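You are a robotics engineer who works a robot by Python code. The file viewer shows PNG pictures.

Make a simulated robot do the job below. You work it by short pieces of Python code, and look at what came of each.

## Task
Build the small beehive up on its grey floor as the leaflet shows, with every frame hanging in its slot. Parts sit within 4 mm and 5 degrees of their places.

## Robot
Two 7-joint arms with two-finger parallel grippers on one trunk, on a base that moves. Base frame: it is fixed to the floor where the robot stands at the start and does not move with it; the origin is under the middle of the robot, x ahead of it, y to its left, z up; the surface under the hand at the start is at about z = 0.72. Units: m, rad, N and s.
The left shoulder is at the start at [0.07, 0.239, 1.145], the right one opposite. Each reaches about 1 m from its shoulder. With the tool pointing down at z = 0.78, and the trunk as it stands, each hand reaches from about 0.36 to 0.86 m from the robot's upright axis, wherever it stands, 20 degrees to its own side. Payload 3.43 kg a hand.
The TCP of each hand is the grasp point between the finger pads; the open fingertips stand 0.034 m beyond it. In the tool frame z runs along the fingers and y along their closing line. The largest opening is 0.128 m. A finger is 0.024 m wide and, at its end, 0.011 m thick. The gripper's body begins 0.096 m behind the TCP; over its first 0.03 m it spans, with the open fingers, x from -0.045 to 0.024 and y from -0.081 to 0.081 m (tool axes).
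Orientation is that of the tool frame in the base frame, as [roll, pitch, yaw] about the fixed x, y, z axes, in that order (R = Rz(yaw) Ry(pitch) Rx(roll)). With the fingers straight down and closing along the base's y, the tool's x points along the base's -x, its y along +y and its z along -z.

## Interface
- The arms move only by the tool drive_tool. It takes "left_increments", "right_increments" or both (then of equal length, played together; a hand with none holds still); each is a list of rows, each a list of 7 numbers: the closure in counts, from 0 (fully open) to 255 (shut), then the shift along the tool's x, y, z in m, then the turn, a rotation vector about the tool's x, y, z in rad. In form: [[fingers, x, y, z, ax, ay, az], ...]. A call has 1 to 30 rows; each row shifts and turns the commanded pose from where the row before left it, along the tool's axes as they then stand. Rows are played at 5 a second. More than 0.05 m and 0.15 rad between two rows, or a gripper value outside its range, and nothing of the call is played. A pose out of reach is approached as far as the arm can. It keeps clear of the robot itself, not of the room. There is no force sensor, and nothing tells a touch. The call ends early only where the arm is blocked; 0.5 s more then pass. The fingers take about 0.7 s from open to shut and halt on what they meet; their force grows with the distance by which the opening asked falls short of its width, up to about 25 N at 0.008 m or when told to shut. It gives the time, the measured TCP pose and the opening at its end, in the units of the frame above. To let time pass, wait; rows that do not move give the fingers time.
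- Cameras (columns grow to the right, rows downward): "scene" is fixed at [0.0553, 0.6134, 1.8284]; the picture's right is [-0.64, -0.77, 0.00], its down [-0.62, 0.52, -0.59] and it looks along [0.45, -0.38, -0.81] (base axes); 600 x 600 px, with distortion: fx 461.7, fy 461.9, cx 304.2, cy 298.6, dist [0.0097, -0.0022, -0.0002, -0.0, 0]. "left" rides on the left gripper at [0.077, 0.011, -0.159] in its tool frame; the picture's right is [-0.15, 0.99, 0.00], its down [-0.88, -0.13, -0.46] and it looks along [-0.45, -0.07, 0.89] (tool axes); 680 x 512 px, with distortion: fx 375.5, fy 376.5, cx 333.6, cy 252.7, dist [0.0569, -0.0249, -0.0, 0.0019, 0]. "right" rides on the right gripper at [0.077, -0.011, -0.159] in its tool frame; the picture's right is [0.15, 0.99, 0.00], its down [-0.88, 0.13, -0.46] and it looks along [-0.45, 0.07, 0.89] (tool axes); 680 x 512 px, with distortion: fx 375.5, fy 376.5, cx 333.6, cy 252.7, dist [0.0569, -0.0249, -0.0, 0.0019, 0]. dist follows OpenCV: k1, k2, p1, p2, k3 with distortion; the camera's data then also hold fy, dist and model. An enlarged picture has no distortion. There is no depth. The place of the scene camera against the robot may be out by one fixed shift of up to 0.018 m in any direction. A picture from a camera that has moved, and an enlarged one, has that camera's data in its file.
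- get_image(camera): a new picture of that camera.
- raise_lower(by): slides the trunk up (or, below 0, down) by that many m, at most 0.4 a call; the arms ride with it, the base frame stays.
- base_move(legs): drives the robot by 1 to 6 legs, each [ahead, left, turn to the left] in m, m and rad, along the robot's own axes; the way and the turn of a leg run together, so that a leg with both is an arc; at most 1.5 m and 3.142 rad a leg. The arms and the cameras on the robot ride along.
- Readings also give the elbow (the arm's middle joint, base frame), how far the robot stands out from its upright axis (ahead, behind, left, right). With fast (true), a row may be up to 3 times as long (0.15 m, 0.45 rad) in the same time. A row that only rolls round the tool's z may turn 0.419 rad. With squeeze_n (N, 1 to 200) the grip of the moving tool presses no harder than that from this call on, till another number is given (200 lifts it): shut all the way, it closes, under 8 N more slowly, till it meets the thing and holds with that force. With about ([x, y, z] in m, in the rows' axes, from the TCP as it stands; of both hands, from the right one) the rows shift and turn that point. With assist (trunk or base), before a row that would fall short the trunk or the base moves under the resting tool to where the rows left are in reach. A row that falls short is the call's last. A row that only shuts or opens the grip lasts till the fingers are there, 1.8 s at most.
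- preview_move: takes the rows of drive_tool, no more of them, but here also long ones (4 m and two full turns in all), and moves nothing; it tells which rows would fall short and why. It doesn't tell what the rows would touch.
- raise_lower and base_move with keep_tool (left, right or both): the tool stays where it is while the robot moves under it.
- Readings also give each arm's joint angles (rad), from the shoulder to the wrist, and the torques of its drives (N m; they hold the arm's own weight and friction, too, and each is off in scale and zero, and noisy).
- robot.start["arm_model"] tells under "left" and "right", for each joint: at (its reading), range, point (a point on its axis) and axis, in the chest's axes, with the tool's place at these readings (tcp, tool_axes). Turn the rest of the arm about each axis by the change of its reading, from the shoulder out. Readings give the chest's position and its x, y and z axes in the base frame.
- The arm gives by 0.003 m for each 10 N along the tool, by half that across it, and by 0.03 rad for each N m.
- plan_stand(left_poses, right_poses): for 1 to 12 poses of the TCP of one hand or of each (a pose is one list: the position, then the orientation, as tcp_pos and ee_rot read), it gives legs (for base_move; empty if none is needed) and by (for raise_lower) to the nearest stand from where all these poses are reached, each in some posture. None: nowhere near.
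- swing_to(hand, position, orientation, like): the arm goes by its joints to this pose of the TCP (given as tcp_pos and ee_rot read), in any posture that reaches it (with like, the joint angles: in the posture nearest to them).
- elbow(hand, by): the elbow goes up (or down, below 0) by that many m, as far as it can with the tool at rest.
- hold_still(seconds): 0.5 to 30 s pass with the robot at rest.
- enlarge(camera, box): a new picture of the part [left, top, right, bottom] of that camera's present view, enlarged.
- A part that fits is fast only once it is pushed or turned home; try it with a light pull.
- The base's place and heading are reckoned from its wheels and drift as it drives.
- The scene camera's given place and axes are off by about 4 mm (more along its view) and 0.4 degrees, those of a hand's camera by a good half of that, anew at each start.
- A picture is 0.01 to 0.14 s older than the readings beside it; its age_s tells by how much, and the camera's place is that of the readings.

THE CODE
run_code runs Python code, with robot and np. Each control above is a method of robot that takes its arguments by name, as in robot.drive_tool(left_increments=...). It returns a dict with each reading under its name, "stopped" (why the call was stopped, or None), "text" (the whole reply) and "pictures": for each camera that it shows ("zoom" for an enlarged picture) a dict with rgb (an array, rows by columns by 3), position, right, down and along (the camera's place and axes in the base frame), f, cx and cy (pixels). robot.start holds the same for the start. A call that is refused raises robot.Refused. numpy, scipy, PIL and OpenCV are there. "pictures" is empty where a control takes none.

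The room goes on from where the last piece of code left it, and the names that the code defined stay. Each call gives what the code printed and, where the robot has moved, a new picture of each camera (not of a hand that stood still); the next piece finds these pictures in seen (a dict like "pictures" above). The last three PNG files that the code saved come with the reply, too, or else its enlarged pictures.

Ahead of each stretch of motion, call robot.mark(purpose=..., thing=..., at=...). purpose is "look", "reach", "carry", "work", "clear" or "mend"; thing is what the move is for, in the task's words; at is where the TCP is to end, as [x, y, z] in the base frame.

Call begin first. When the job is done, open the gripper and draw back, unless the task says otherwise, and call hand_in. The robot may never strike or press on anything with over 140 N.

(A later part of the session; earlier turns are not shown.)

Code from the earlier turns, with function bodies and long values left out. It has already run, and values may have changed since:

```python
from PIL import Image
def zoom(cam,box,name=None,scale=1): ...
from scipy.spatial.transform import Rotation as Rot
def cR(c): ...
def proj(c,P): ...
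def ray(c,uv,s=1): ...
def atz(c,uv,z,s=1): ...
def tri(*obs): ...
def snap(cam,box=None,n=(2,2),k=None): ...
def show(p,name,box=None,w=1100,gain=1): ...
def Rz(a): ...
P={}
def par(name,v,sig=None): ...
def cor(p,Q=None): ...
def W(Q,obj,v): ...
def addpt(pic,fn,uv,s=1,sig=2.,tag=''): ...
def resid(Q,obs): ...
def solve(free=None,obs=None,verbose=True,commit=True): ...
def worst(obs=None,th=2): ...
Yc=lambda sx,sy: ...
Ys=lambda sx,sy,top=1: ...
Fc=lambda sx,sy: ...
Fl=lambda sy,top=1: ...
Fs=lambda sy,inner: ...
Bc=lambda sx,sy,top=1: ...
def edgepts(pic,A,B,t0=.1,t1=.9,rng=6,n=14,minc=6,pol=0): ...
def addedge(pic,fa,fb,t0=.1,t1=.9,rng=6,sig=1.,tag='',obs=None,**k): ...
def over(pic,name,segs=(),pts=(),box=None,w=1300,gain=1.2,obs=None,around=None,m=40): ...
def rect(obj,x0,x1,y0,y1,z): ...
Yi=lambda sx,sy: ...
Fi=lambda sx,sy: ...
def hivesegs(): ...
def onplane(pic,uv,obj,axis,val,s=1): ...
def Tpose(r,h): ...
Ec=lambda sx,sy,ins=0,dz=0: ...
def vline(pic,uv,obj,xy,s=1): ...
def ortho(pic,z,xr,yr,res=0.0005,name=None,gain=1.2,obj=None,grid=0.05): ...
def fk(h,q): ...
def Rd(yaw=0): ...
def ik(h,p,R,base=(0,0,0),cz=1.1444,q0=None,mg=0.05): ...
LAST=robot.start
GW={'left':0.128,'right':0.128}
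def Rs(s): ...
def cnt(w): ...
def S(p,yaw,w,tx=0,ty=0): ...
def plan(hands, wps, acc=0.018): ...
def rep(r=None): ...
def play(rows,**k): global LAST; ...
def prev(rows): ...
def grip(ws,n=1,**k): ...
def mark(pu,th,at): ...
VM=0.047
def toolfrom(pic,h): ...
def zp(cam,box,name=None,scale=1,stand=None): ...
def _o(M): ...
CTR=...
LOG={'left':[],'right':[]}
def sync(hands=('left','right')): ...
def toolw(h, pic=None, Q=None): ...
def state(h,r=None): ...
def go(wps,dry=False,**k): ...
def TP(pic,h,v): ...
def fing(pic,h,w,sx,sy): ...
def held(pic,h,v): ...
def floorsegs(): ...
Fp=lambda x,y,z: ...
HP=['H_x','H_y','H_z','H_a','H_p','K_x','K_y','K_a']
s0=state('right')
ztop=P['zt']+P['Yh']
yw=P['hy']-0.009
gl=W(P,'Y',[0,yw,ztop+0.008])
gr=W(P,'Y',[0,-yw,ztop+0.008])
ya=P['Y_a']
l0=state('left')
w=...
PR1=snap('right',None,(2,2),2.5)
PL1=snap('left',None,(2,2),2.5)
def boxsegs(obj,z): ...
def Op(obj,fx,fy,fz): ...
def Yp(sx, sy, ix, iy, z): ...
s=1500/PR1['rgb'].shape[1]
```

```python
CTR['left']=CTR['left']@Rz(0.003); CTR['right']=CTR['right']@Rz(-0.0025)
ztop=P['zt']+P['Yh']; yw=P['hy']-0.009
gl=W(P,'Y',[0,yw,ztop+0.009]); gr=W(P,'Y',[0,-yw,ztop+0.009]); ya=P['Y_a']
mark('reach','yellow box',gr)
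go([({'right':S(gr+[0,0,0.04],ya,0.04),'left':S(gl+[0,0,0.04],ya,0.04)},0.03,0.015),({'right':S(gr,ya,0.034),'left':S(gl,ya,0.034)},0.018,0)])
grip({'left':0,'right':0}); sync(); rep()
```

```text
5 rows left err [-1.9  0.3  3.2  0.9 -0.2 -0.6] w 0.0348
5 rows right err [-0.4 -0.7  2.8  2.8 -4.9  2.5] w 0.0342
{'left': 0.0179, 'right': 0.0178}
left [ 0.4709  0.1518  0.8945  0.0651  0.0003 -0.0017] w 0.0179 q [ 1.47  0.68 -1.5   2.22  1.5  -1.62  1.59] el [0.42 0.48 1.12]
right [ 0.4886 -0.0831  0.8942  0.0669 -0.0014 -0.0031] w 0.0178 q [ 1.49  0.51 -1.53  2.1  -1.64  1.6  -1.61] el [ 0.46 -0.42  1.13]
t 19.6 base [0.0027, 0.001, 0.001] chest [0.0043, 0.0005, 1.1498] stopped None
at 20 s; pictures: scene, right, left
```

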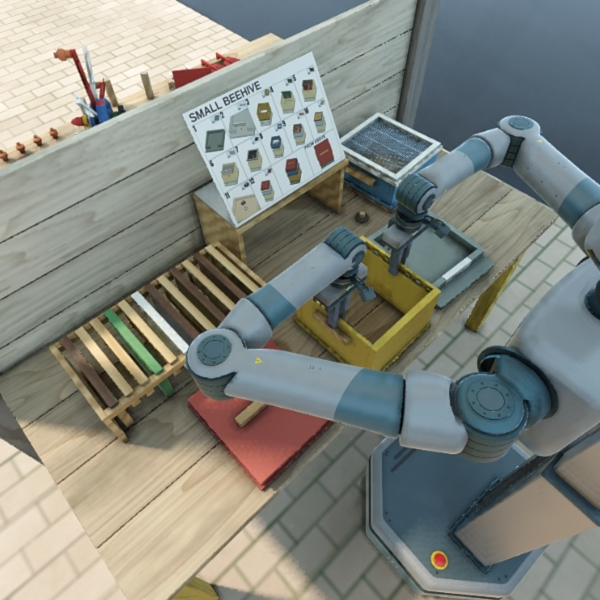

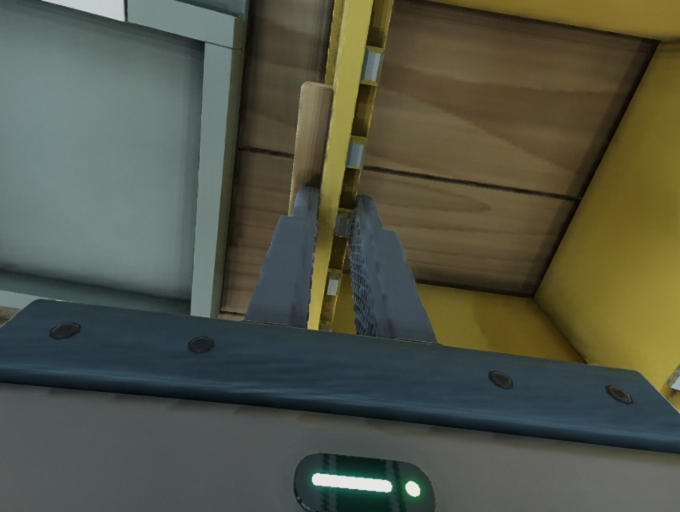

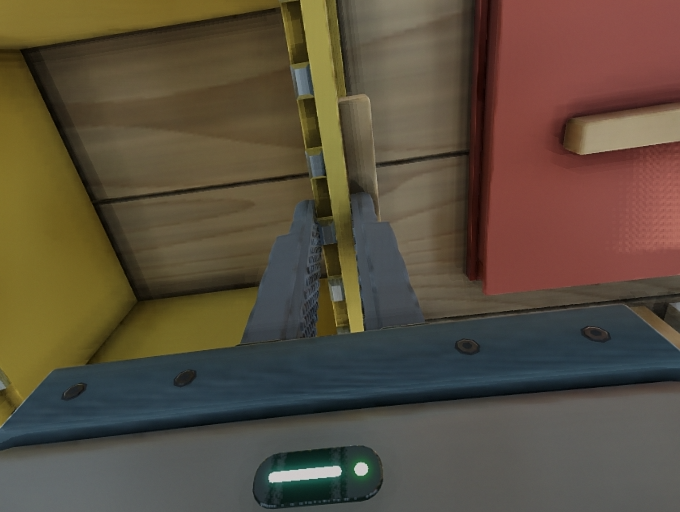

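```python
def rigid(S0_,c0,a0,c1,a1,dz):
    o={}
    for h,s in S0_.items():
        t=s.copy(); t[:2]=(Rz(a1-a0)@np.r_[s[:2]-c0,0])[:2]+c1; t[2]+=dz; t[3]+=a1-a0; o[h]=t
    return o
G0={h:state(h) for h in('left','right')}
cY=np.array([P['Y_x'],P['Y_y']]); cF=np.array([P['F_x'],P['F_y']]); aY,aF=P['Y_a'],P['F_a']
w=[(rigid(G0,cY,aY,cY,aY,0.09),0.03,0.05),(rigid(G0,cY,aY,cF,aF,0.09),0.04,0.02),(rigid(G0,cY,aY,cF,aF,0.066),0.02,0)]
go(w,dry=True)
mark('carry','yellow box',rigid(G0,cY,aY,cF,aF,0.042)['right']); go(w); rep()
PR2=snap('right',None,(2,2),2.5); PL2=snap('left',None,(2,2),2.5); PS2=snap('scene',[350,150,510,330],(2,2),6)
show(PS2,'a.png',w=1100);over(PR2,'b.png',floorsegs(),w=1500);over(PL2,'c.png',floorsegs(),w=1500);
```

```text
13 rows; every row is in reach
13 rows left err [ 2.1 -3.  -4.9 -6.7 -7.3  7.7] w 0.0179
13 rows right err [ 0.  -1.9 -2.2 -4.4  2.7 -4.3] w 0.0178
left [ 0.5437 -0.1778  0.9556 -0.0089 -0.007   0.006 ] w 0.0179 q [ 1.61 -0.11 -1.48  1.42  1.6  -1.65  1.52] el [0.49 0.16 1.16]
right [ 0.5434 -0.4123  0.958  -0.0048  0.0012 -0.0074] w 0.0178 q [ 1.56  1.15 -1.42  1.92 -1.53  1.7  -2.37] el [ 0.27 -0.62  1.15]
t 22.8 base [0.0027, 0.001, 0.001] chest [0.0063, -0.0029, 1.1459] stopped None
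at 23 s; pictures: scene, right, left, a.png, b.png, c.png
```

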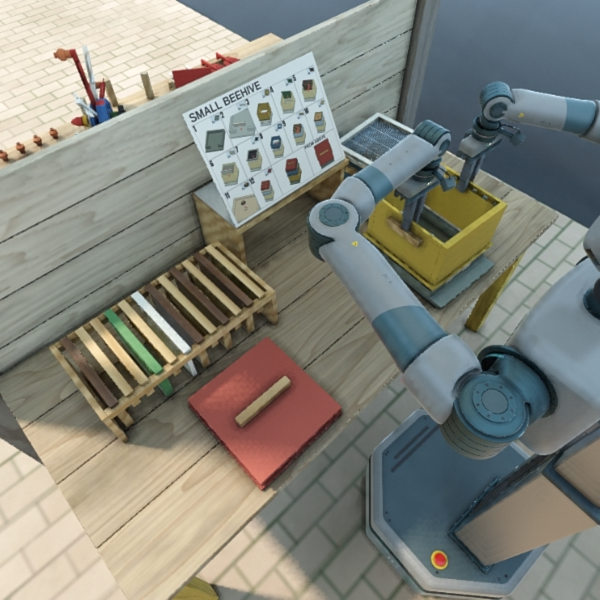

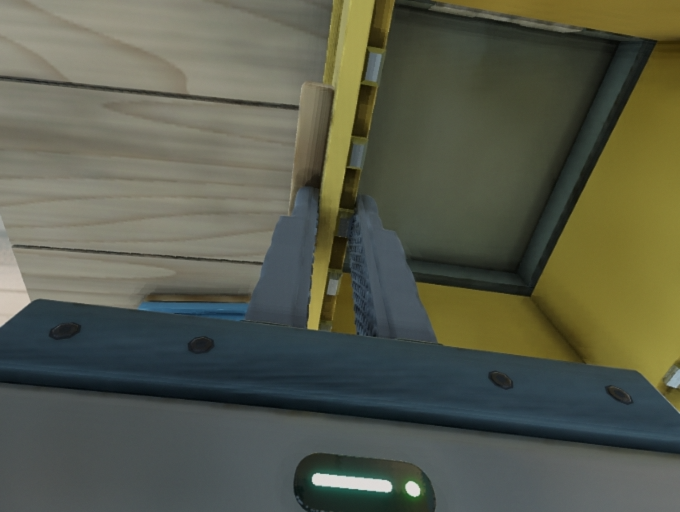

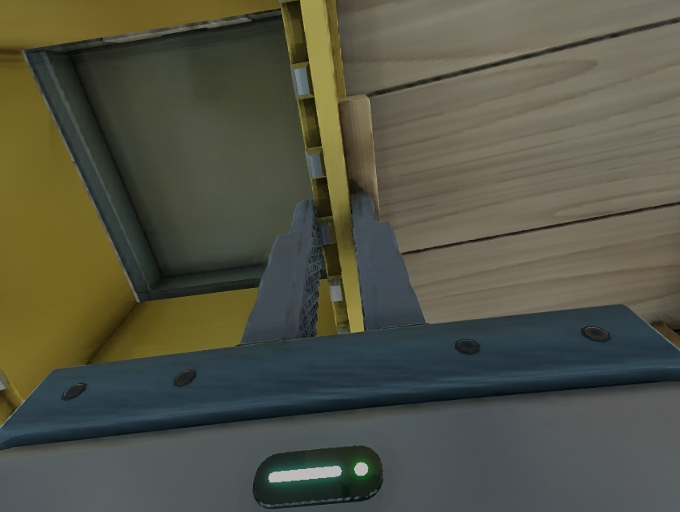

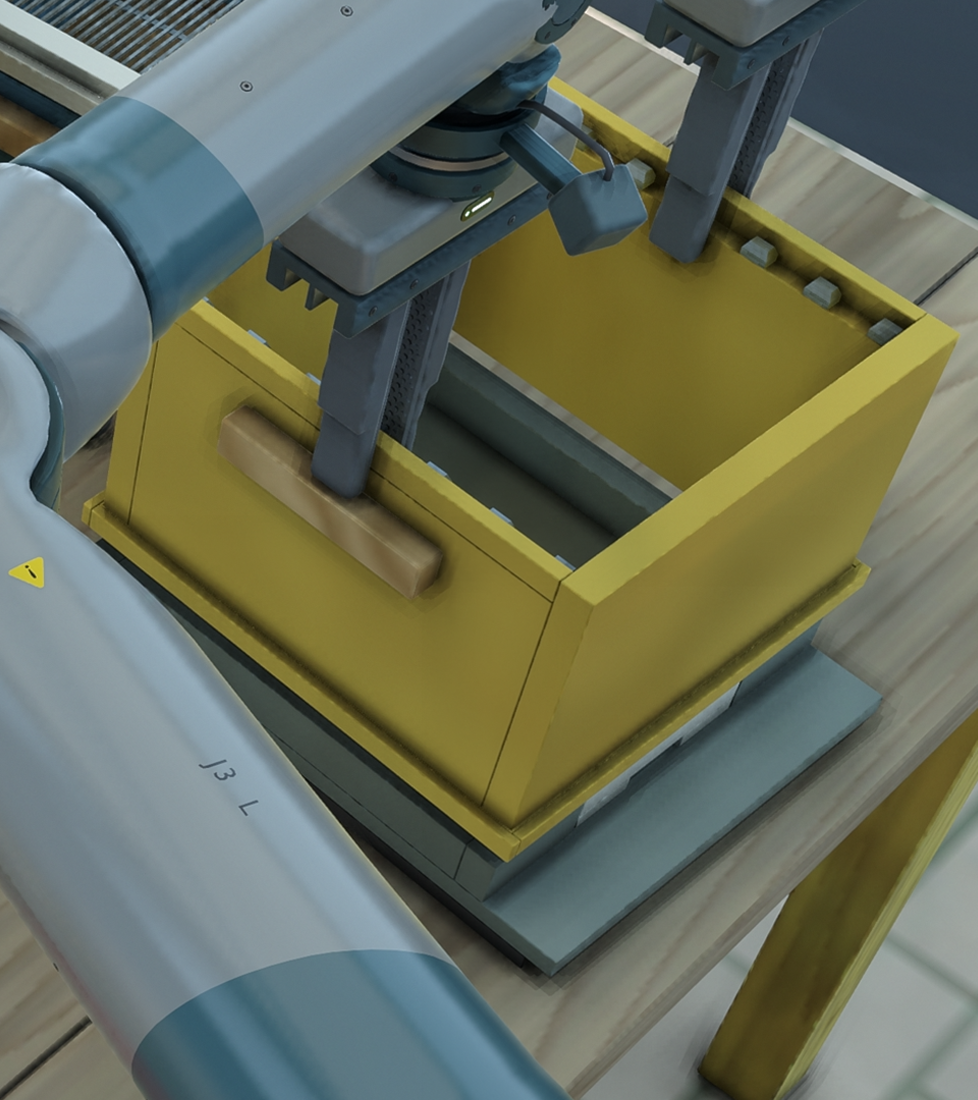

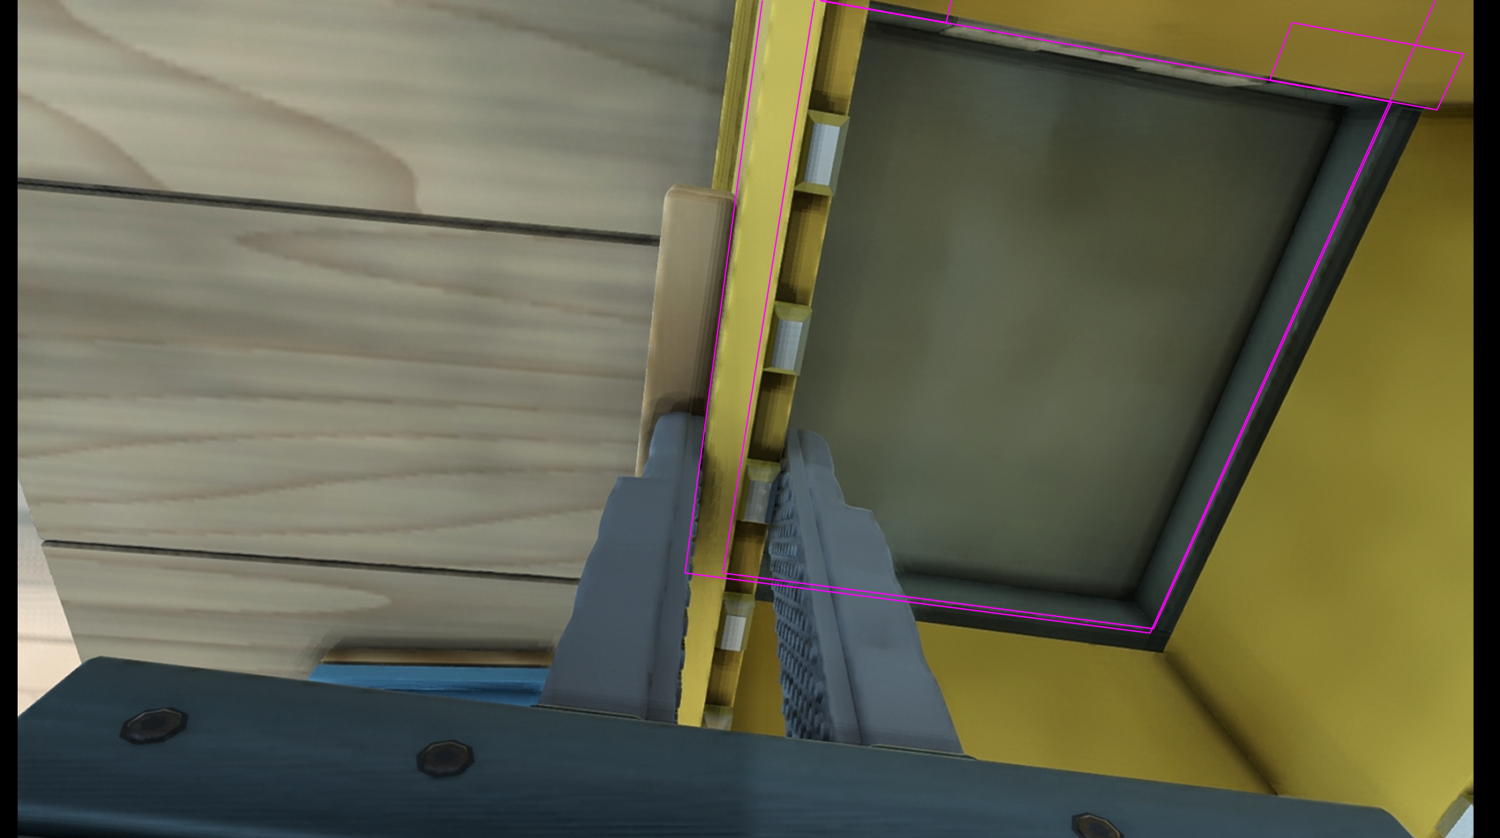

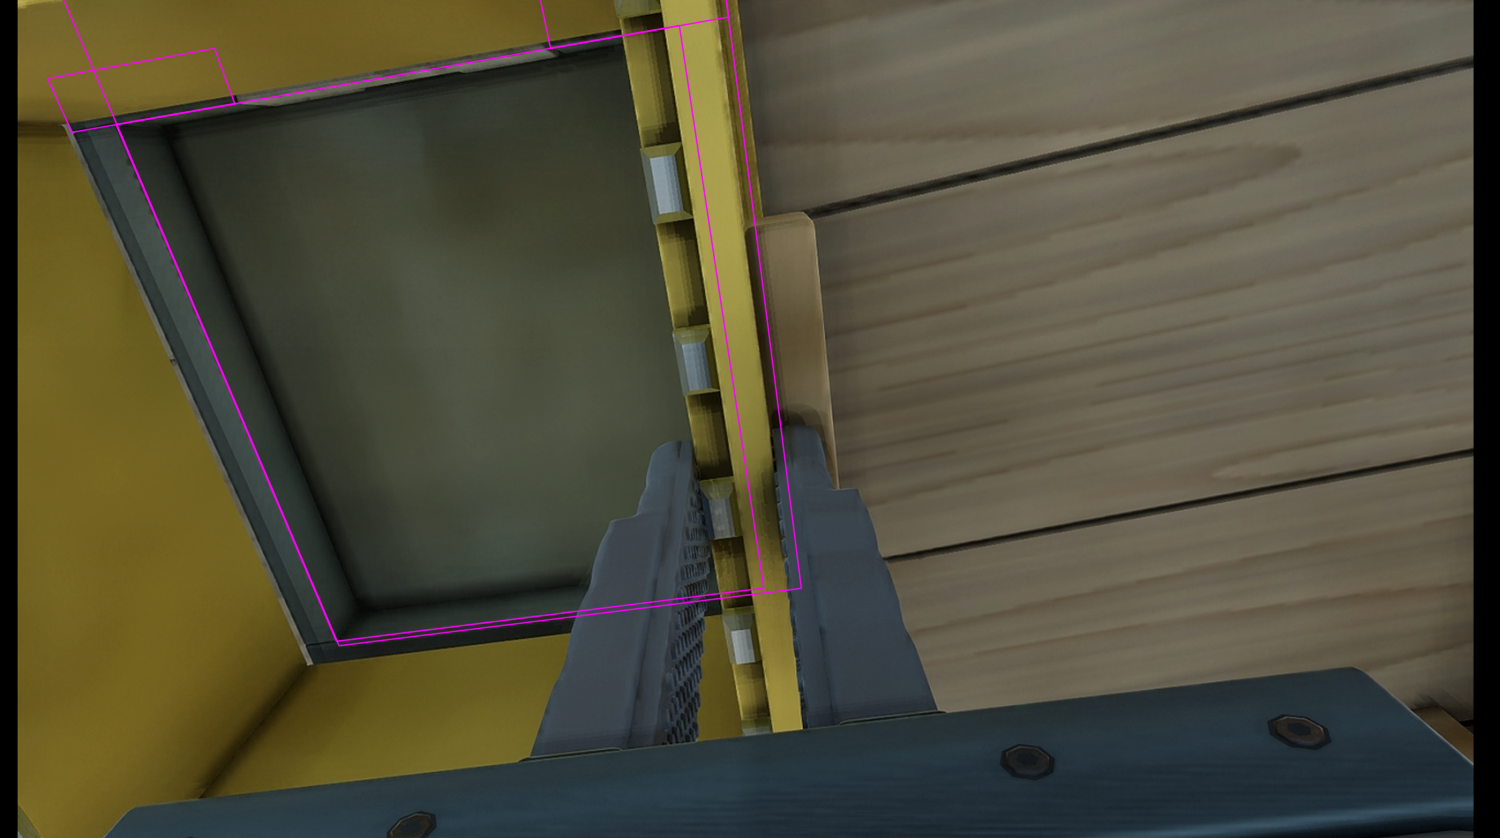

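```python
def W6(Q,o,v): return np.array([Q[o+'_x'],Q[o+'_y'],Q[o+'_z']])+Rot.from_rotvec([Q[o+'_u'],Q[o+'_v'],0]).as_matrix()@Rz(Q[o+'_a'])@np.array(v,float)
def G(x,y,z,o='G'): return lambda Q:W6(Q,o,[x,y,z])
GP=['G_x','G_y','G_z','G_a','G_u','G_v']; HP+=GP
for k,v in zip(GP,[P['F_x']+.001,P['F_y']-.0025,ztop+0.0625,-0.005,0,0]): par(k,v)
hx,hy,sk=P['hx'],P['hy'],P['sk']; Hw=P['Yh']-P['skd']; ix,iy=hx-.018,hy-.018
ob=[]
def pt(ob,pic,fn,uv,s=1,sig=2,tag=''): ob.append((pic,'p',fn,(np.array(uv,float)+.5)/s-.5,sig/s,tag))
s2=1100/max(PS2['rgb'].shape[:2]); s=1500/PR2['rgb'].shape[1]
pt(ob,PS2,G(-hx,hy,0),(593,607),s2);pt(ob,PS2,G(-hx,-hy,0),(958,335),s2);pt(ob,PS2,G(-hx-sk,hy+sk,-P['Yh']),(508,862),s2,4)
pt(ob,PR2,G(-ix,iy,-Hw),(1422,108),s);pt(ob,PR2,G(ix,iy,-Hw),(1165,652),s);pt(ob,PL2,G(-ix,-iy,-Hw),(62,125),s);pt(ob,PL2,G(ix,-iy,-Hw),(308,665),s)
solve(GP,ob)
for a,b,t0,t1 in[(G(-hx,hy,0),G(-hx,-hy,0),.1,.9),(G(-ix,hy,0),G(-ix,-hy,0),.1,.9),(G(-hx,hy,0),G(hx,hy,0),.08,.4),(G(-hx,-hy,0),G(hx,-hy,0),.08,.4),(G(-hx-sk,hy+sk,-P['Yh']),G(hx+sk,hy+sk,-P['Yh']),.08,.9),(G(-hx-sk,hy+sk,-P['Yh']),G(-hx-sk,-hy-sk,-P['Yh']),.08,.9)]: addedge(PS2,a,b,t0,t1,5,1,'',ob)
for pic,sy in((PR2,-1),(PL2,1)):
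    addedge(pic,G(-hx,sy*(hy-.009),0),G(hx,sy*(hy-.009),0),.22,.45,5,1,'',ob)
    addedge(pic,G(-ix,-sy*iy,-Hw),G(ix,-sy*iy,-Hw),.1,.9,4,1,'',ob); addedge(pic,G(ix,-sy*iy,-Hw),G(ix,sy*iy,-Hw),.05,.45,4,1,'',ob)
solve(GP,ob); worst(ob); print('floor',P['F_x'],P['F_y'],P['F_a'],P['zt']+P['Fh'])
print('bottom centre',W6(P,'G',[0,0,-Hw]))
def rect6(o,x0,x1,y0,y1,z):
    c=[W6(P,o,v) for v in([x0,y0,z],[x1,y0,z],[x1,y1,z],[x0,y1,z])]; return [(c[i],c[(i+1)%4]) for i in range(4)]
over(PS2,'a.png',rect6('G',-hx,hx,-hy,hy,0)+rect6('G',-hx-sk,hx+sk,-hy-sk,hy+sk,-P['Yh'])+floorsegs(),obs=ob,w=1100,gain=1)
PS3=snap('scene',[40,230,350,500],(3,3),5)
```

```text
rms 0.71 G_x=0.5453(0.5); G_y=-0.2950(0.8); G_z=0.9460(0.6); G_a=-0.0055(2.4); G_u=-0.0091(3.6); G_v=0.0033(3.1)
rms 1.02 G_x=0.5450(0.2); G_y=-0.2949(0.1); G_z=0.9465(0.2); G_a=-0.0066(1.1); G_u=-0.0088(0.9); G_v=0.0050(1.1)
right  [ 2.  -2.9]
right  [-3.3 -1.9]
floor 0.5441320462638588 -0.2928225445585267 -0.0005275035914291499 0.7641200038823478
bottom centre [ 0.5442 -0.2963  0.7872]
at 23 s; pictures: a.png
```

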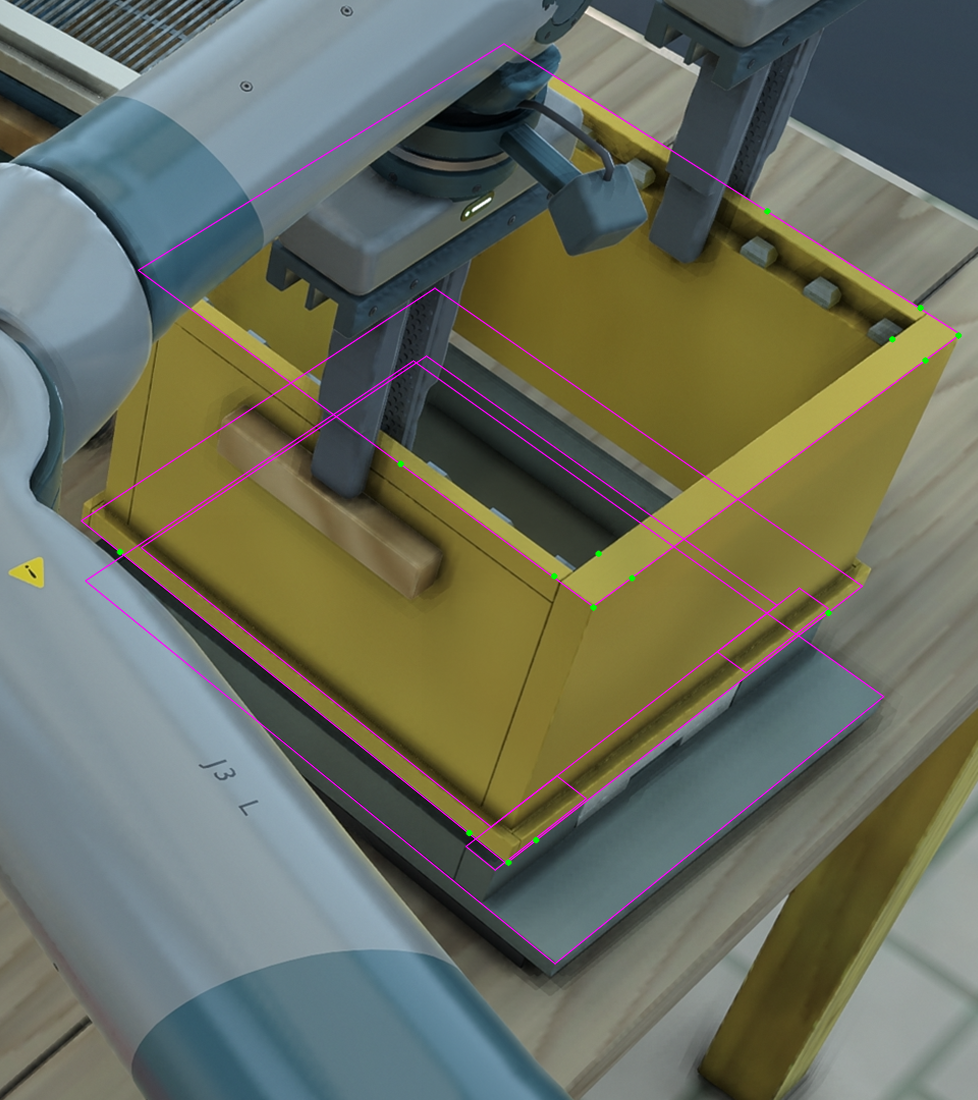

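```python
def toS(p,R,w):
    zt_=-R[:,2]; ax=np.cross([0,0,1],zt_); n=np.linalg.norm(ax)
    tv=ax/n*np.arctan2(n,zt_[2]) if n>1e-9 else np.zeros(3)
    R0=Rot.from_rotvec(-tv).as_matrix()@R
    return np.array([*p,np.arctan2(-R0[1,0],-R0[0,0]),tv[0],tv[1],w])
def moveG(hands,c,a,o='G'):
    R0=Rot.from_rotvec([P[o+'_u'],P[o+'_v'],0]).as_matrix()@Rz(P[o+'_a']); c0=np.array([P[o+'_x'],P[o+'_y'],P[o+'_z']]); M=Rz(a)@R0.T; out={}
    for h in hands:
        p,R=toolw(h); out[h]=toS(M@(p-c0)+c,M@R,GW[h])
    return out
LR=('left','right')
zY=P['zt']+P['Fh']+Hw; cT=np.array([P['F_x'],P['F_y'],zY])
t1=moveG(LR,cT+[0,0,0.015],P['F_a']); t2=moveG(LR,cT+[0,0,-0.001],P['F_a'])
mark('carry','yellow box',t2['right']); go([(t1,0.005,0.003),(t2,0.005,0)]); rep()
PS4=snap('scene',[350,150,510,330],(2,2),6)
for k,v in zip(GP,[*cT,P['F_a'],0,0]): par(k,v)
over(PS4,'a.png',rect6('G',-hx,hx,-hy,hy,0)+rect6('G',-hx-sk,hx+sk,-hy-sk,hy+sk,-P['Yh']),w=1100,gain=1);
```

```text
6 rows left err [-0.8  0.8  4.1  1.3 -3.  -2.1] w 0.0179
6 rows right err [-0.6  0.7  3.7 -2.6 -6.7  1.7] w 0.0178
left [ 0.5414 -0.175   0.9367 -0.0015 -0.0012 -0.0011] w 0.0179 q [ 1.58 -0.1  -1.51  1.43  1.56 -1.63  1.54] el [0.49 0.16 1.16]
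right [ 0.5427 -0.4097  0.9366 -0.0013  0.0034 -0.0106] w 0.0178 q [ 1.52  1.16 -1.43  1.93 -1.57  1.65 -2.37] el [ 0.27 -0.62  1.15]
t 24.2 base [0.0028, 0.001, 0.001] chest [0.0043, -0.0024, 1.1509] stopped None
at 24 s; pictures: scene, right, left, a.png
```

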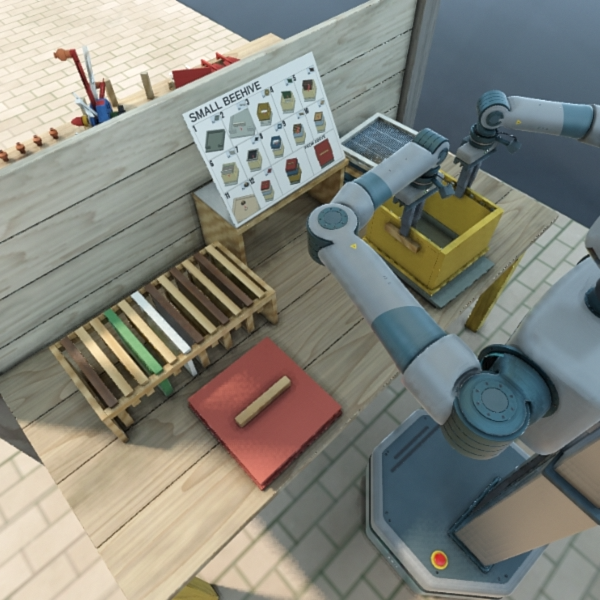

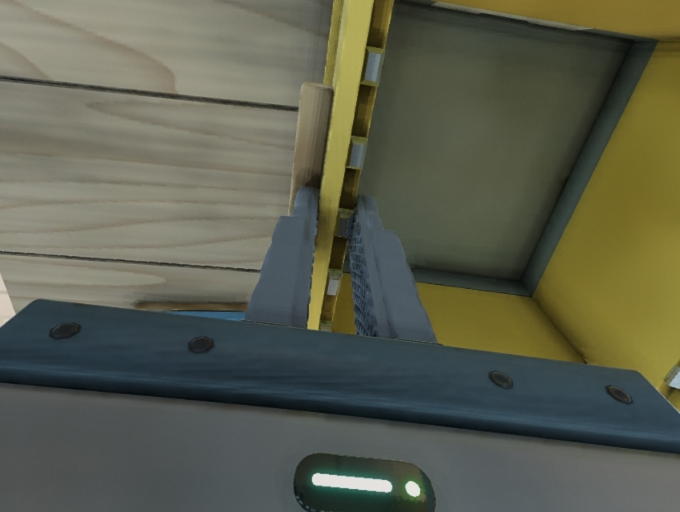

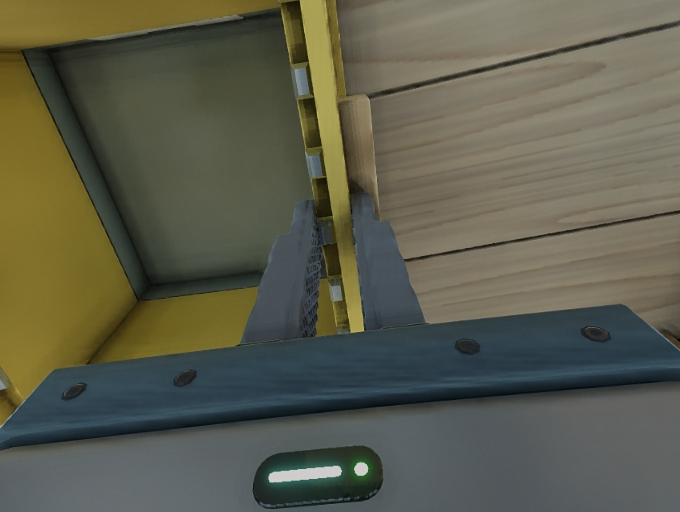

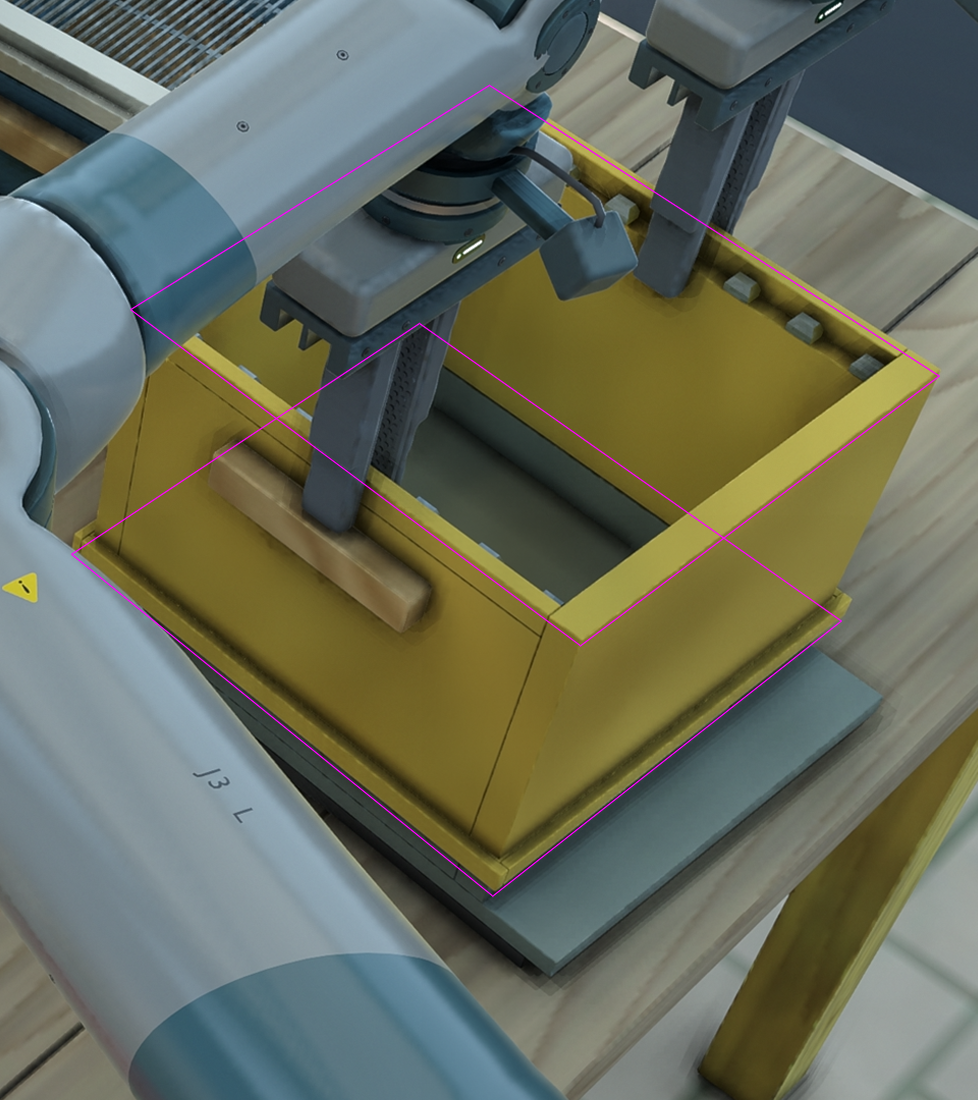

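```python
za=zp('left',[10,30,290,320],'a.png',1.9); zb=zp('right',[410,20,680,320],'b.png',1.9)
for n in 'ab':
    im=np.array(Image.open(n+'.png')).astype(float); Image.fromarray((im*1.7).clip(0,255).astype(np.uint8)).save(n+'.png')
print(LAST['left_joint torques'],LAST['right_joint torques'])
```

```text
[25.78, 1.64, 7.59, -0.07, -0.26, -0.93, 0.32] [14.6, 4.22, 8.38, -0.1, 0.06, 1.1, -0.08]
at 24 s; pictures: a.png, b.png
```

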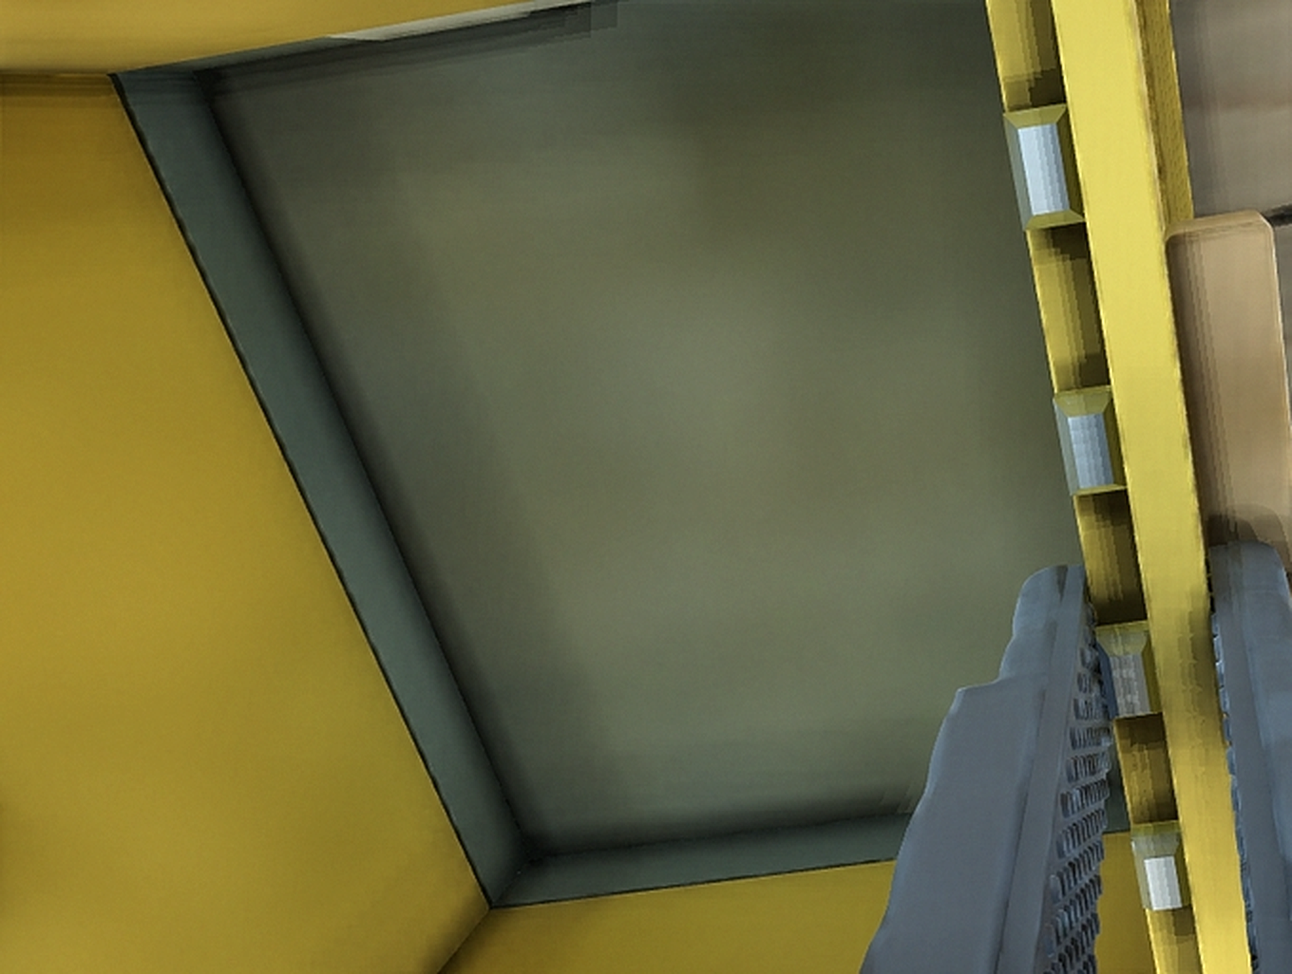

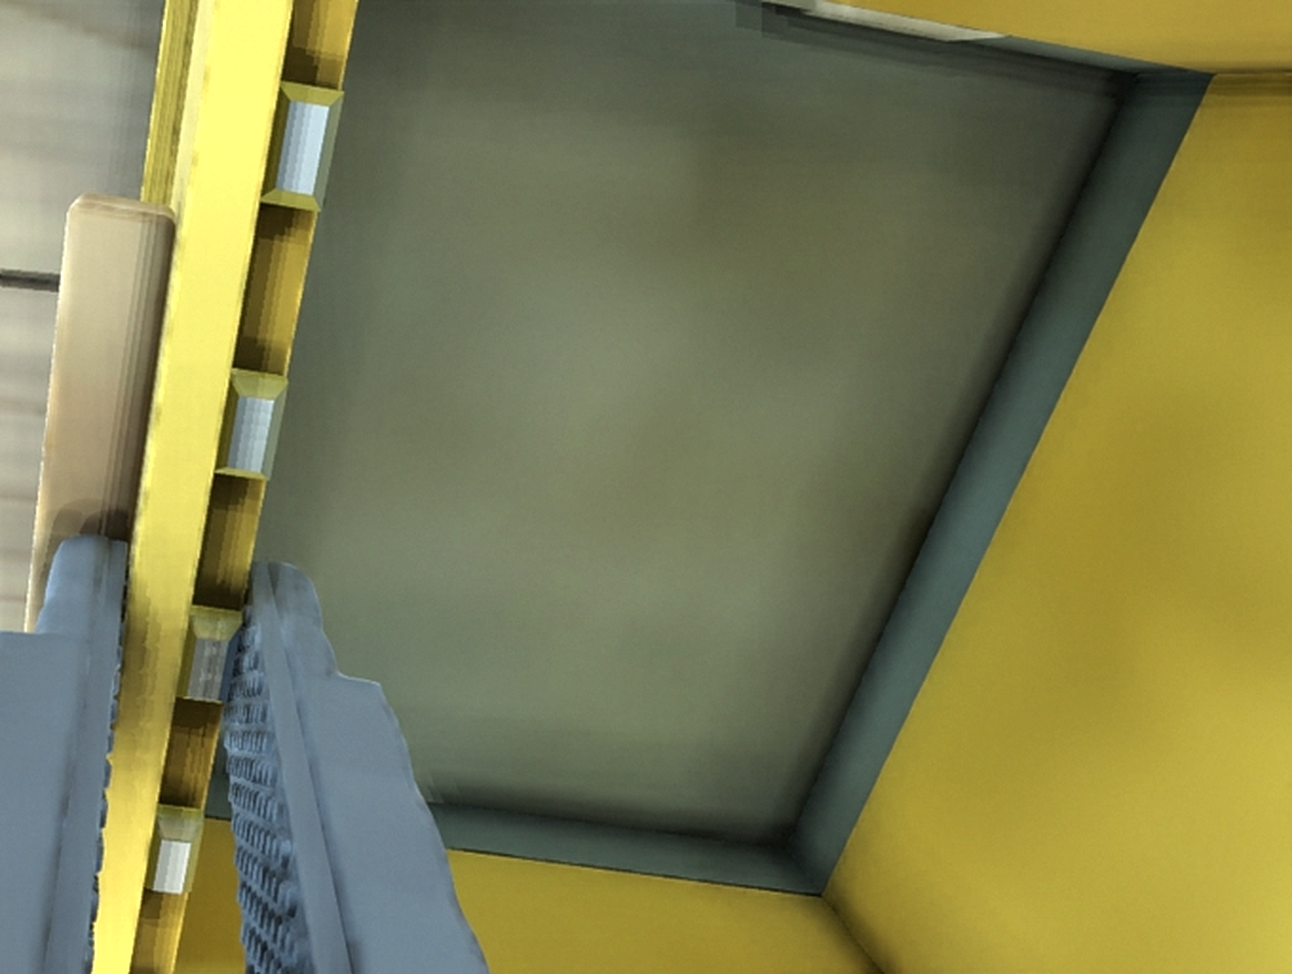

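```python
baseA=(0.09,-0.02,-0.3)
for p,y in [((.737,.686,.893),.055),((.737,.686,1.06),.055),((.76,.26,.893),.055),((.76,.26,1.1),.055),((.634,-.293,1.11),-np.pi/2),((.634,-.293,.945),-np.pi/2),((.454,-.293,1.11),-np.pi/2),((.454,-.293,.945),-np.pi/2),((.454,-.293,1.18),-np.pi/2),((.634,-.293,1.18),-np.pi/2)]:
    q,e,el=ik('left',p,Rd(y),baseA,1.28,mg=.1); print(p,q.round(2),round(e*1000,1),el.round(2))
mark('clear','yellow box',state('left')[:3]+[0,0,0.13])
grip({'left':0.04,'right':0.04})
LAST=robot.raise_lower(by=0.13); sync(); rep()
PR3=snap('right',None,(2,2),2.5); PL3=snap('left',None,(2,2),2.5); PS5=snap('scene',[350,170,510,330],(2,2),6)
sg=rect6('G',-hx,hx,-hy,hy,0)+rect6('G',-ix,ix,-hy+.009,hy-.009,0)
over(PS5,'a.png',sg,w=1100,gain=1);over(PR3,'b.png',sg,w=1500);over(PL3,'c.png',sg,w=1500);
```

```text
(0.737, 0.686, 0.893) [ 0.88  1.38 -1.17  0.81  1.68 -1.29 -0.25] 0.0 [0.44 0.56 1.22]
(0.737, 0.686, 1.06) [ 1.26  1.47 -1.14  0.94  1.47 -1.65 -0.19] 0.0 [0.42 0.57 1.27]
(0.76, 0.26, 0.893) [ 0.98  1.11 -1.17  1.69  1.31 -1.47  0.9 ] 0.0 [0.51 0.49 1.17]
(0.76, 0.26, 1.1) [ 1.29  1.14 -1.04  1.76  1.51 -1.87  0.94] 0.0 [0.53 0.49 1.24]
(0.634, -0.293, 1.11) [ 1.58  0.02 -1.41  1.38  1.56 -1.73  0.08] 0.0 [0.63 0.04 1.29]
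(0.634, -0.293, 0.945) [ 1.28  0.02 -1.42  1.36  1.26 -1.65  0.03] 0.0 [0.61 0.05 1.16]
(0.454, -0.293, 1.11) [ 1.57 -0.08 -1.39  1.78  1.61 -1.74  0.59] 0.0 [0.61 0.   1.29]
(0.454, -0.293, 0.945) [ 1.22 -0.06 -1.49  1.76  1.25 -1.73  0.51] 0.0 [0.59 0.01 1.14]
(0.454, -0.293, 1.18) [ 1.7  -0.08 -1.33  1.73  1.74 -1.77  0.58] 0.0 [0.6  0.   1.34]
(0.634, -0.293, 1.18) [ 1.67  0.01 -1.34  1.33  1.62 -1.82  0.07] 0.0 [0.62 0.04 1.33]
{'left': 0.0397, 'right': 0.0392}
left [ 0.5438 -0.1763  1.0628  0.0061  0.0074 -0.0064] w 0.0397 q [ 1.58 -0.11 -1.51  1.43  1.56 -1.63  1.54] el [0.49 0.16 1.28]
right [ 0.5448 -0.4105  1.0601  0.0076  0.0062 -0.004 ] w 0.04 q [ 1.52  1.16 -1.44  1.92 -1.57  1.64 -2.38] el [ 0.27 -0.62  1.27]
t 27.0 base [0.0027, 0.001, 0.001] chest [0.0059, -0.0023, 1.2787] stopped None
at 27 s; pictures: scene, right, left, a.png, b.png, c.png
```

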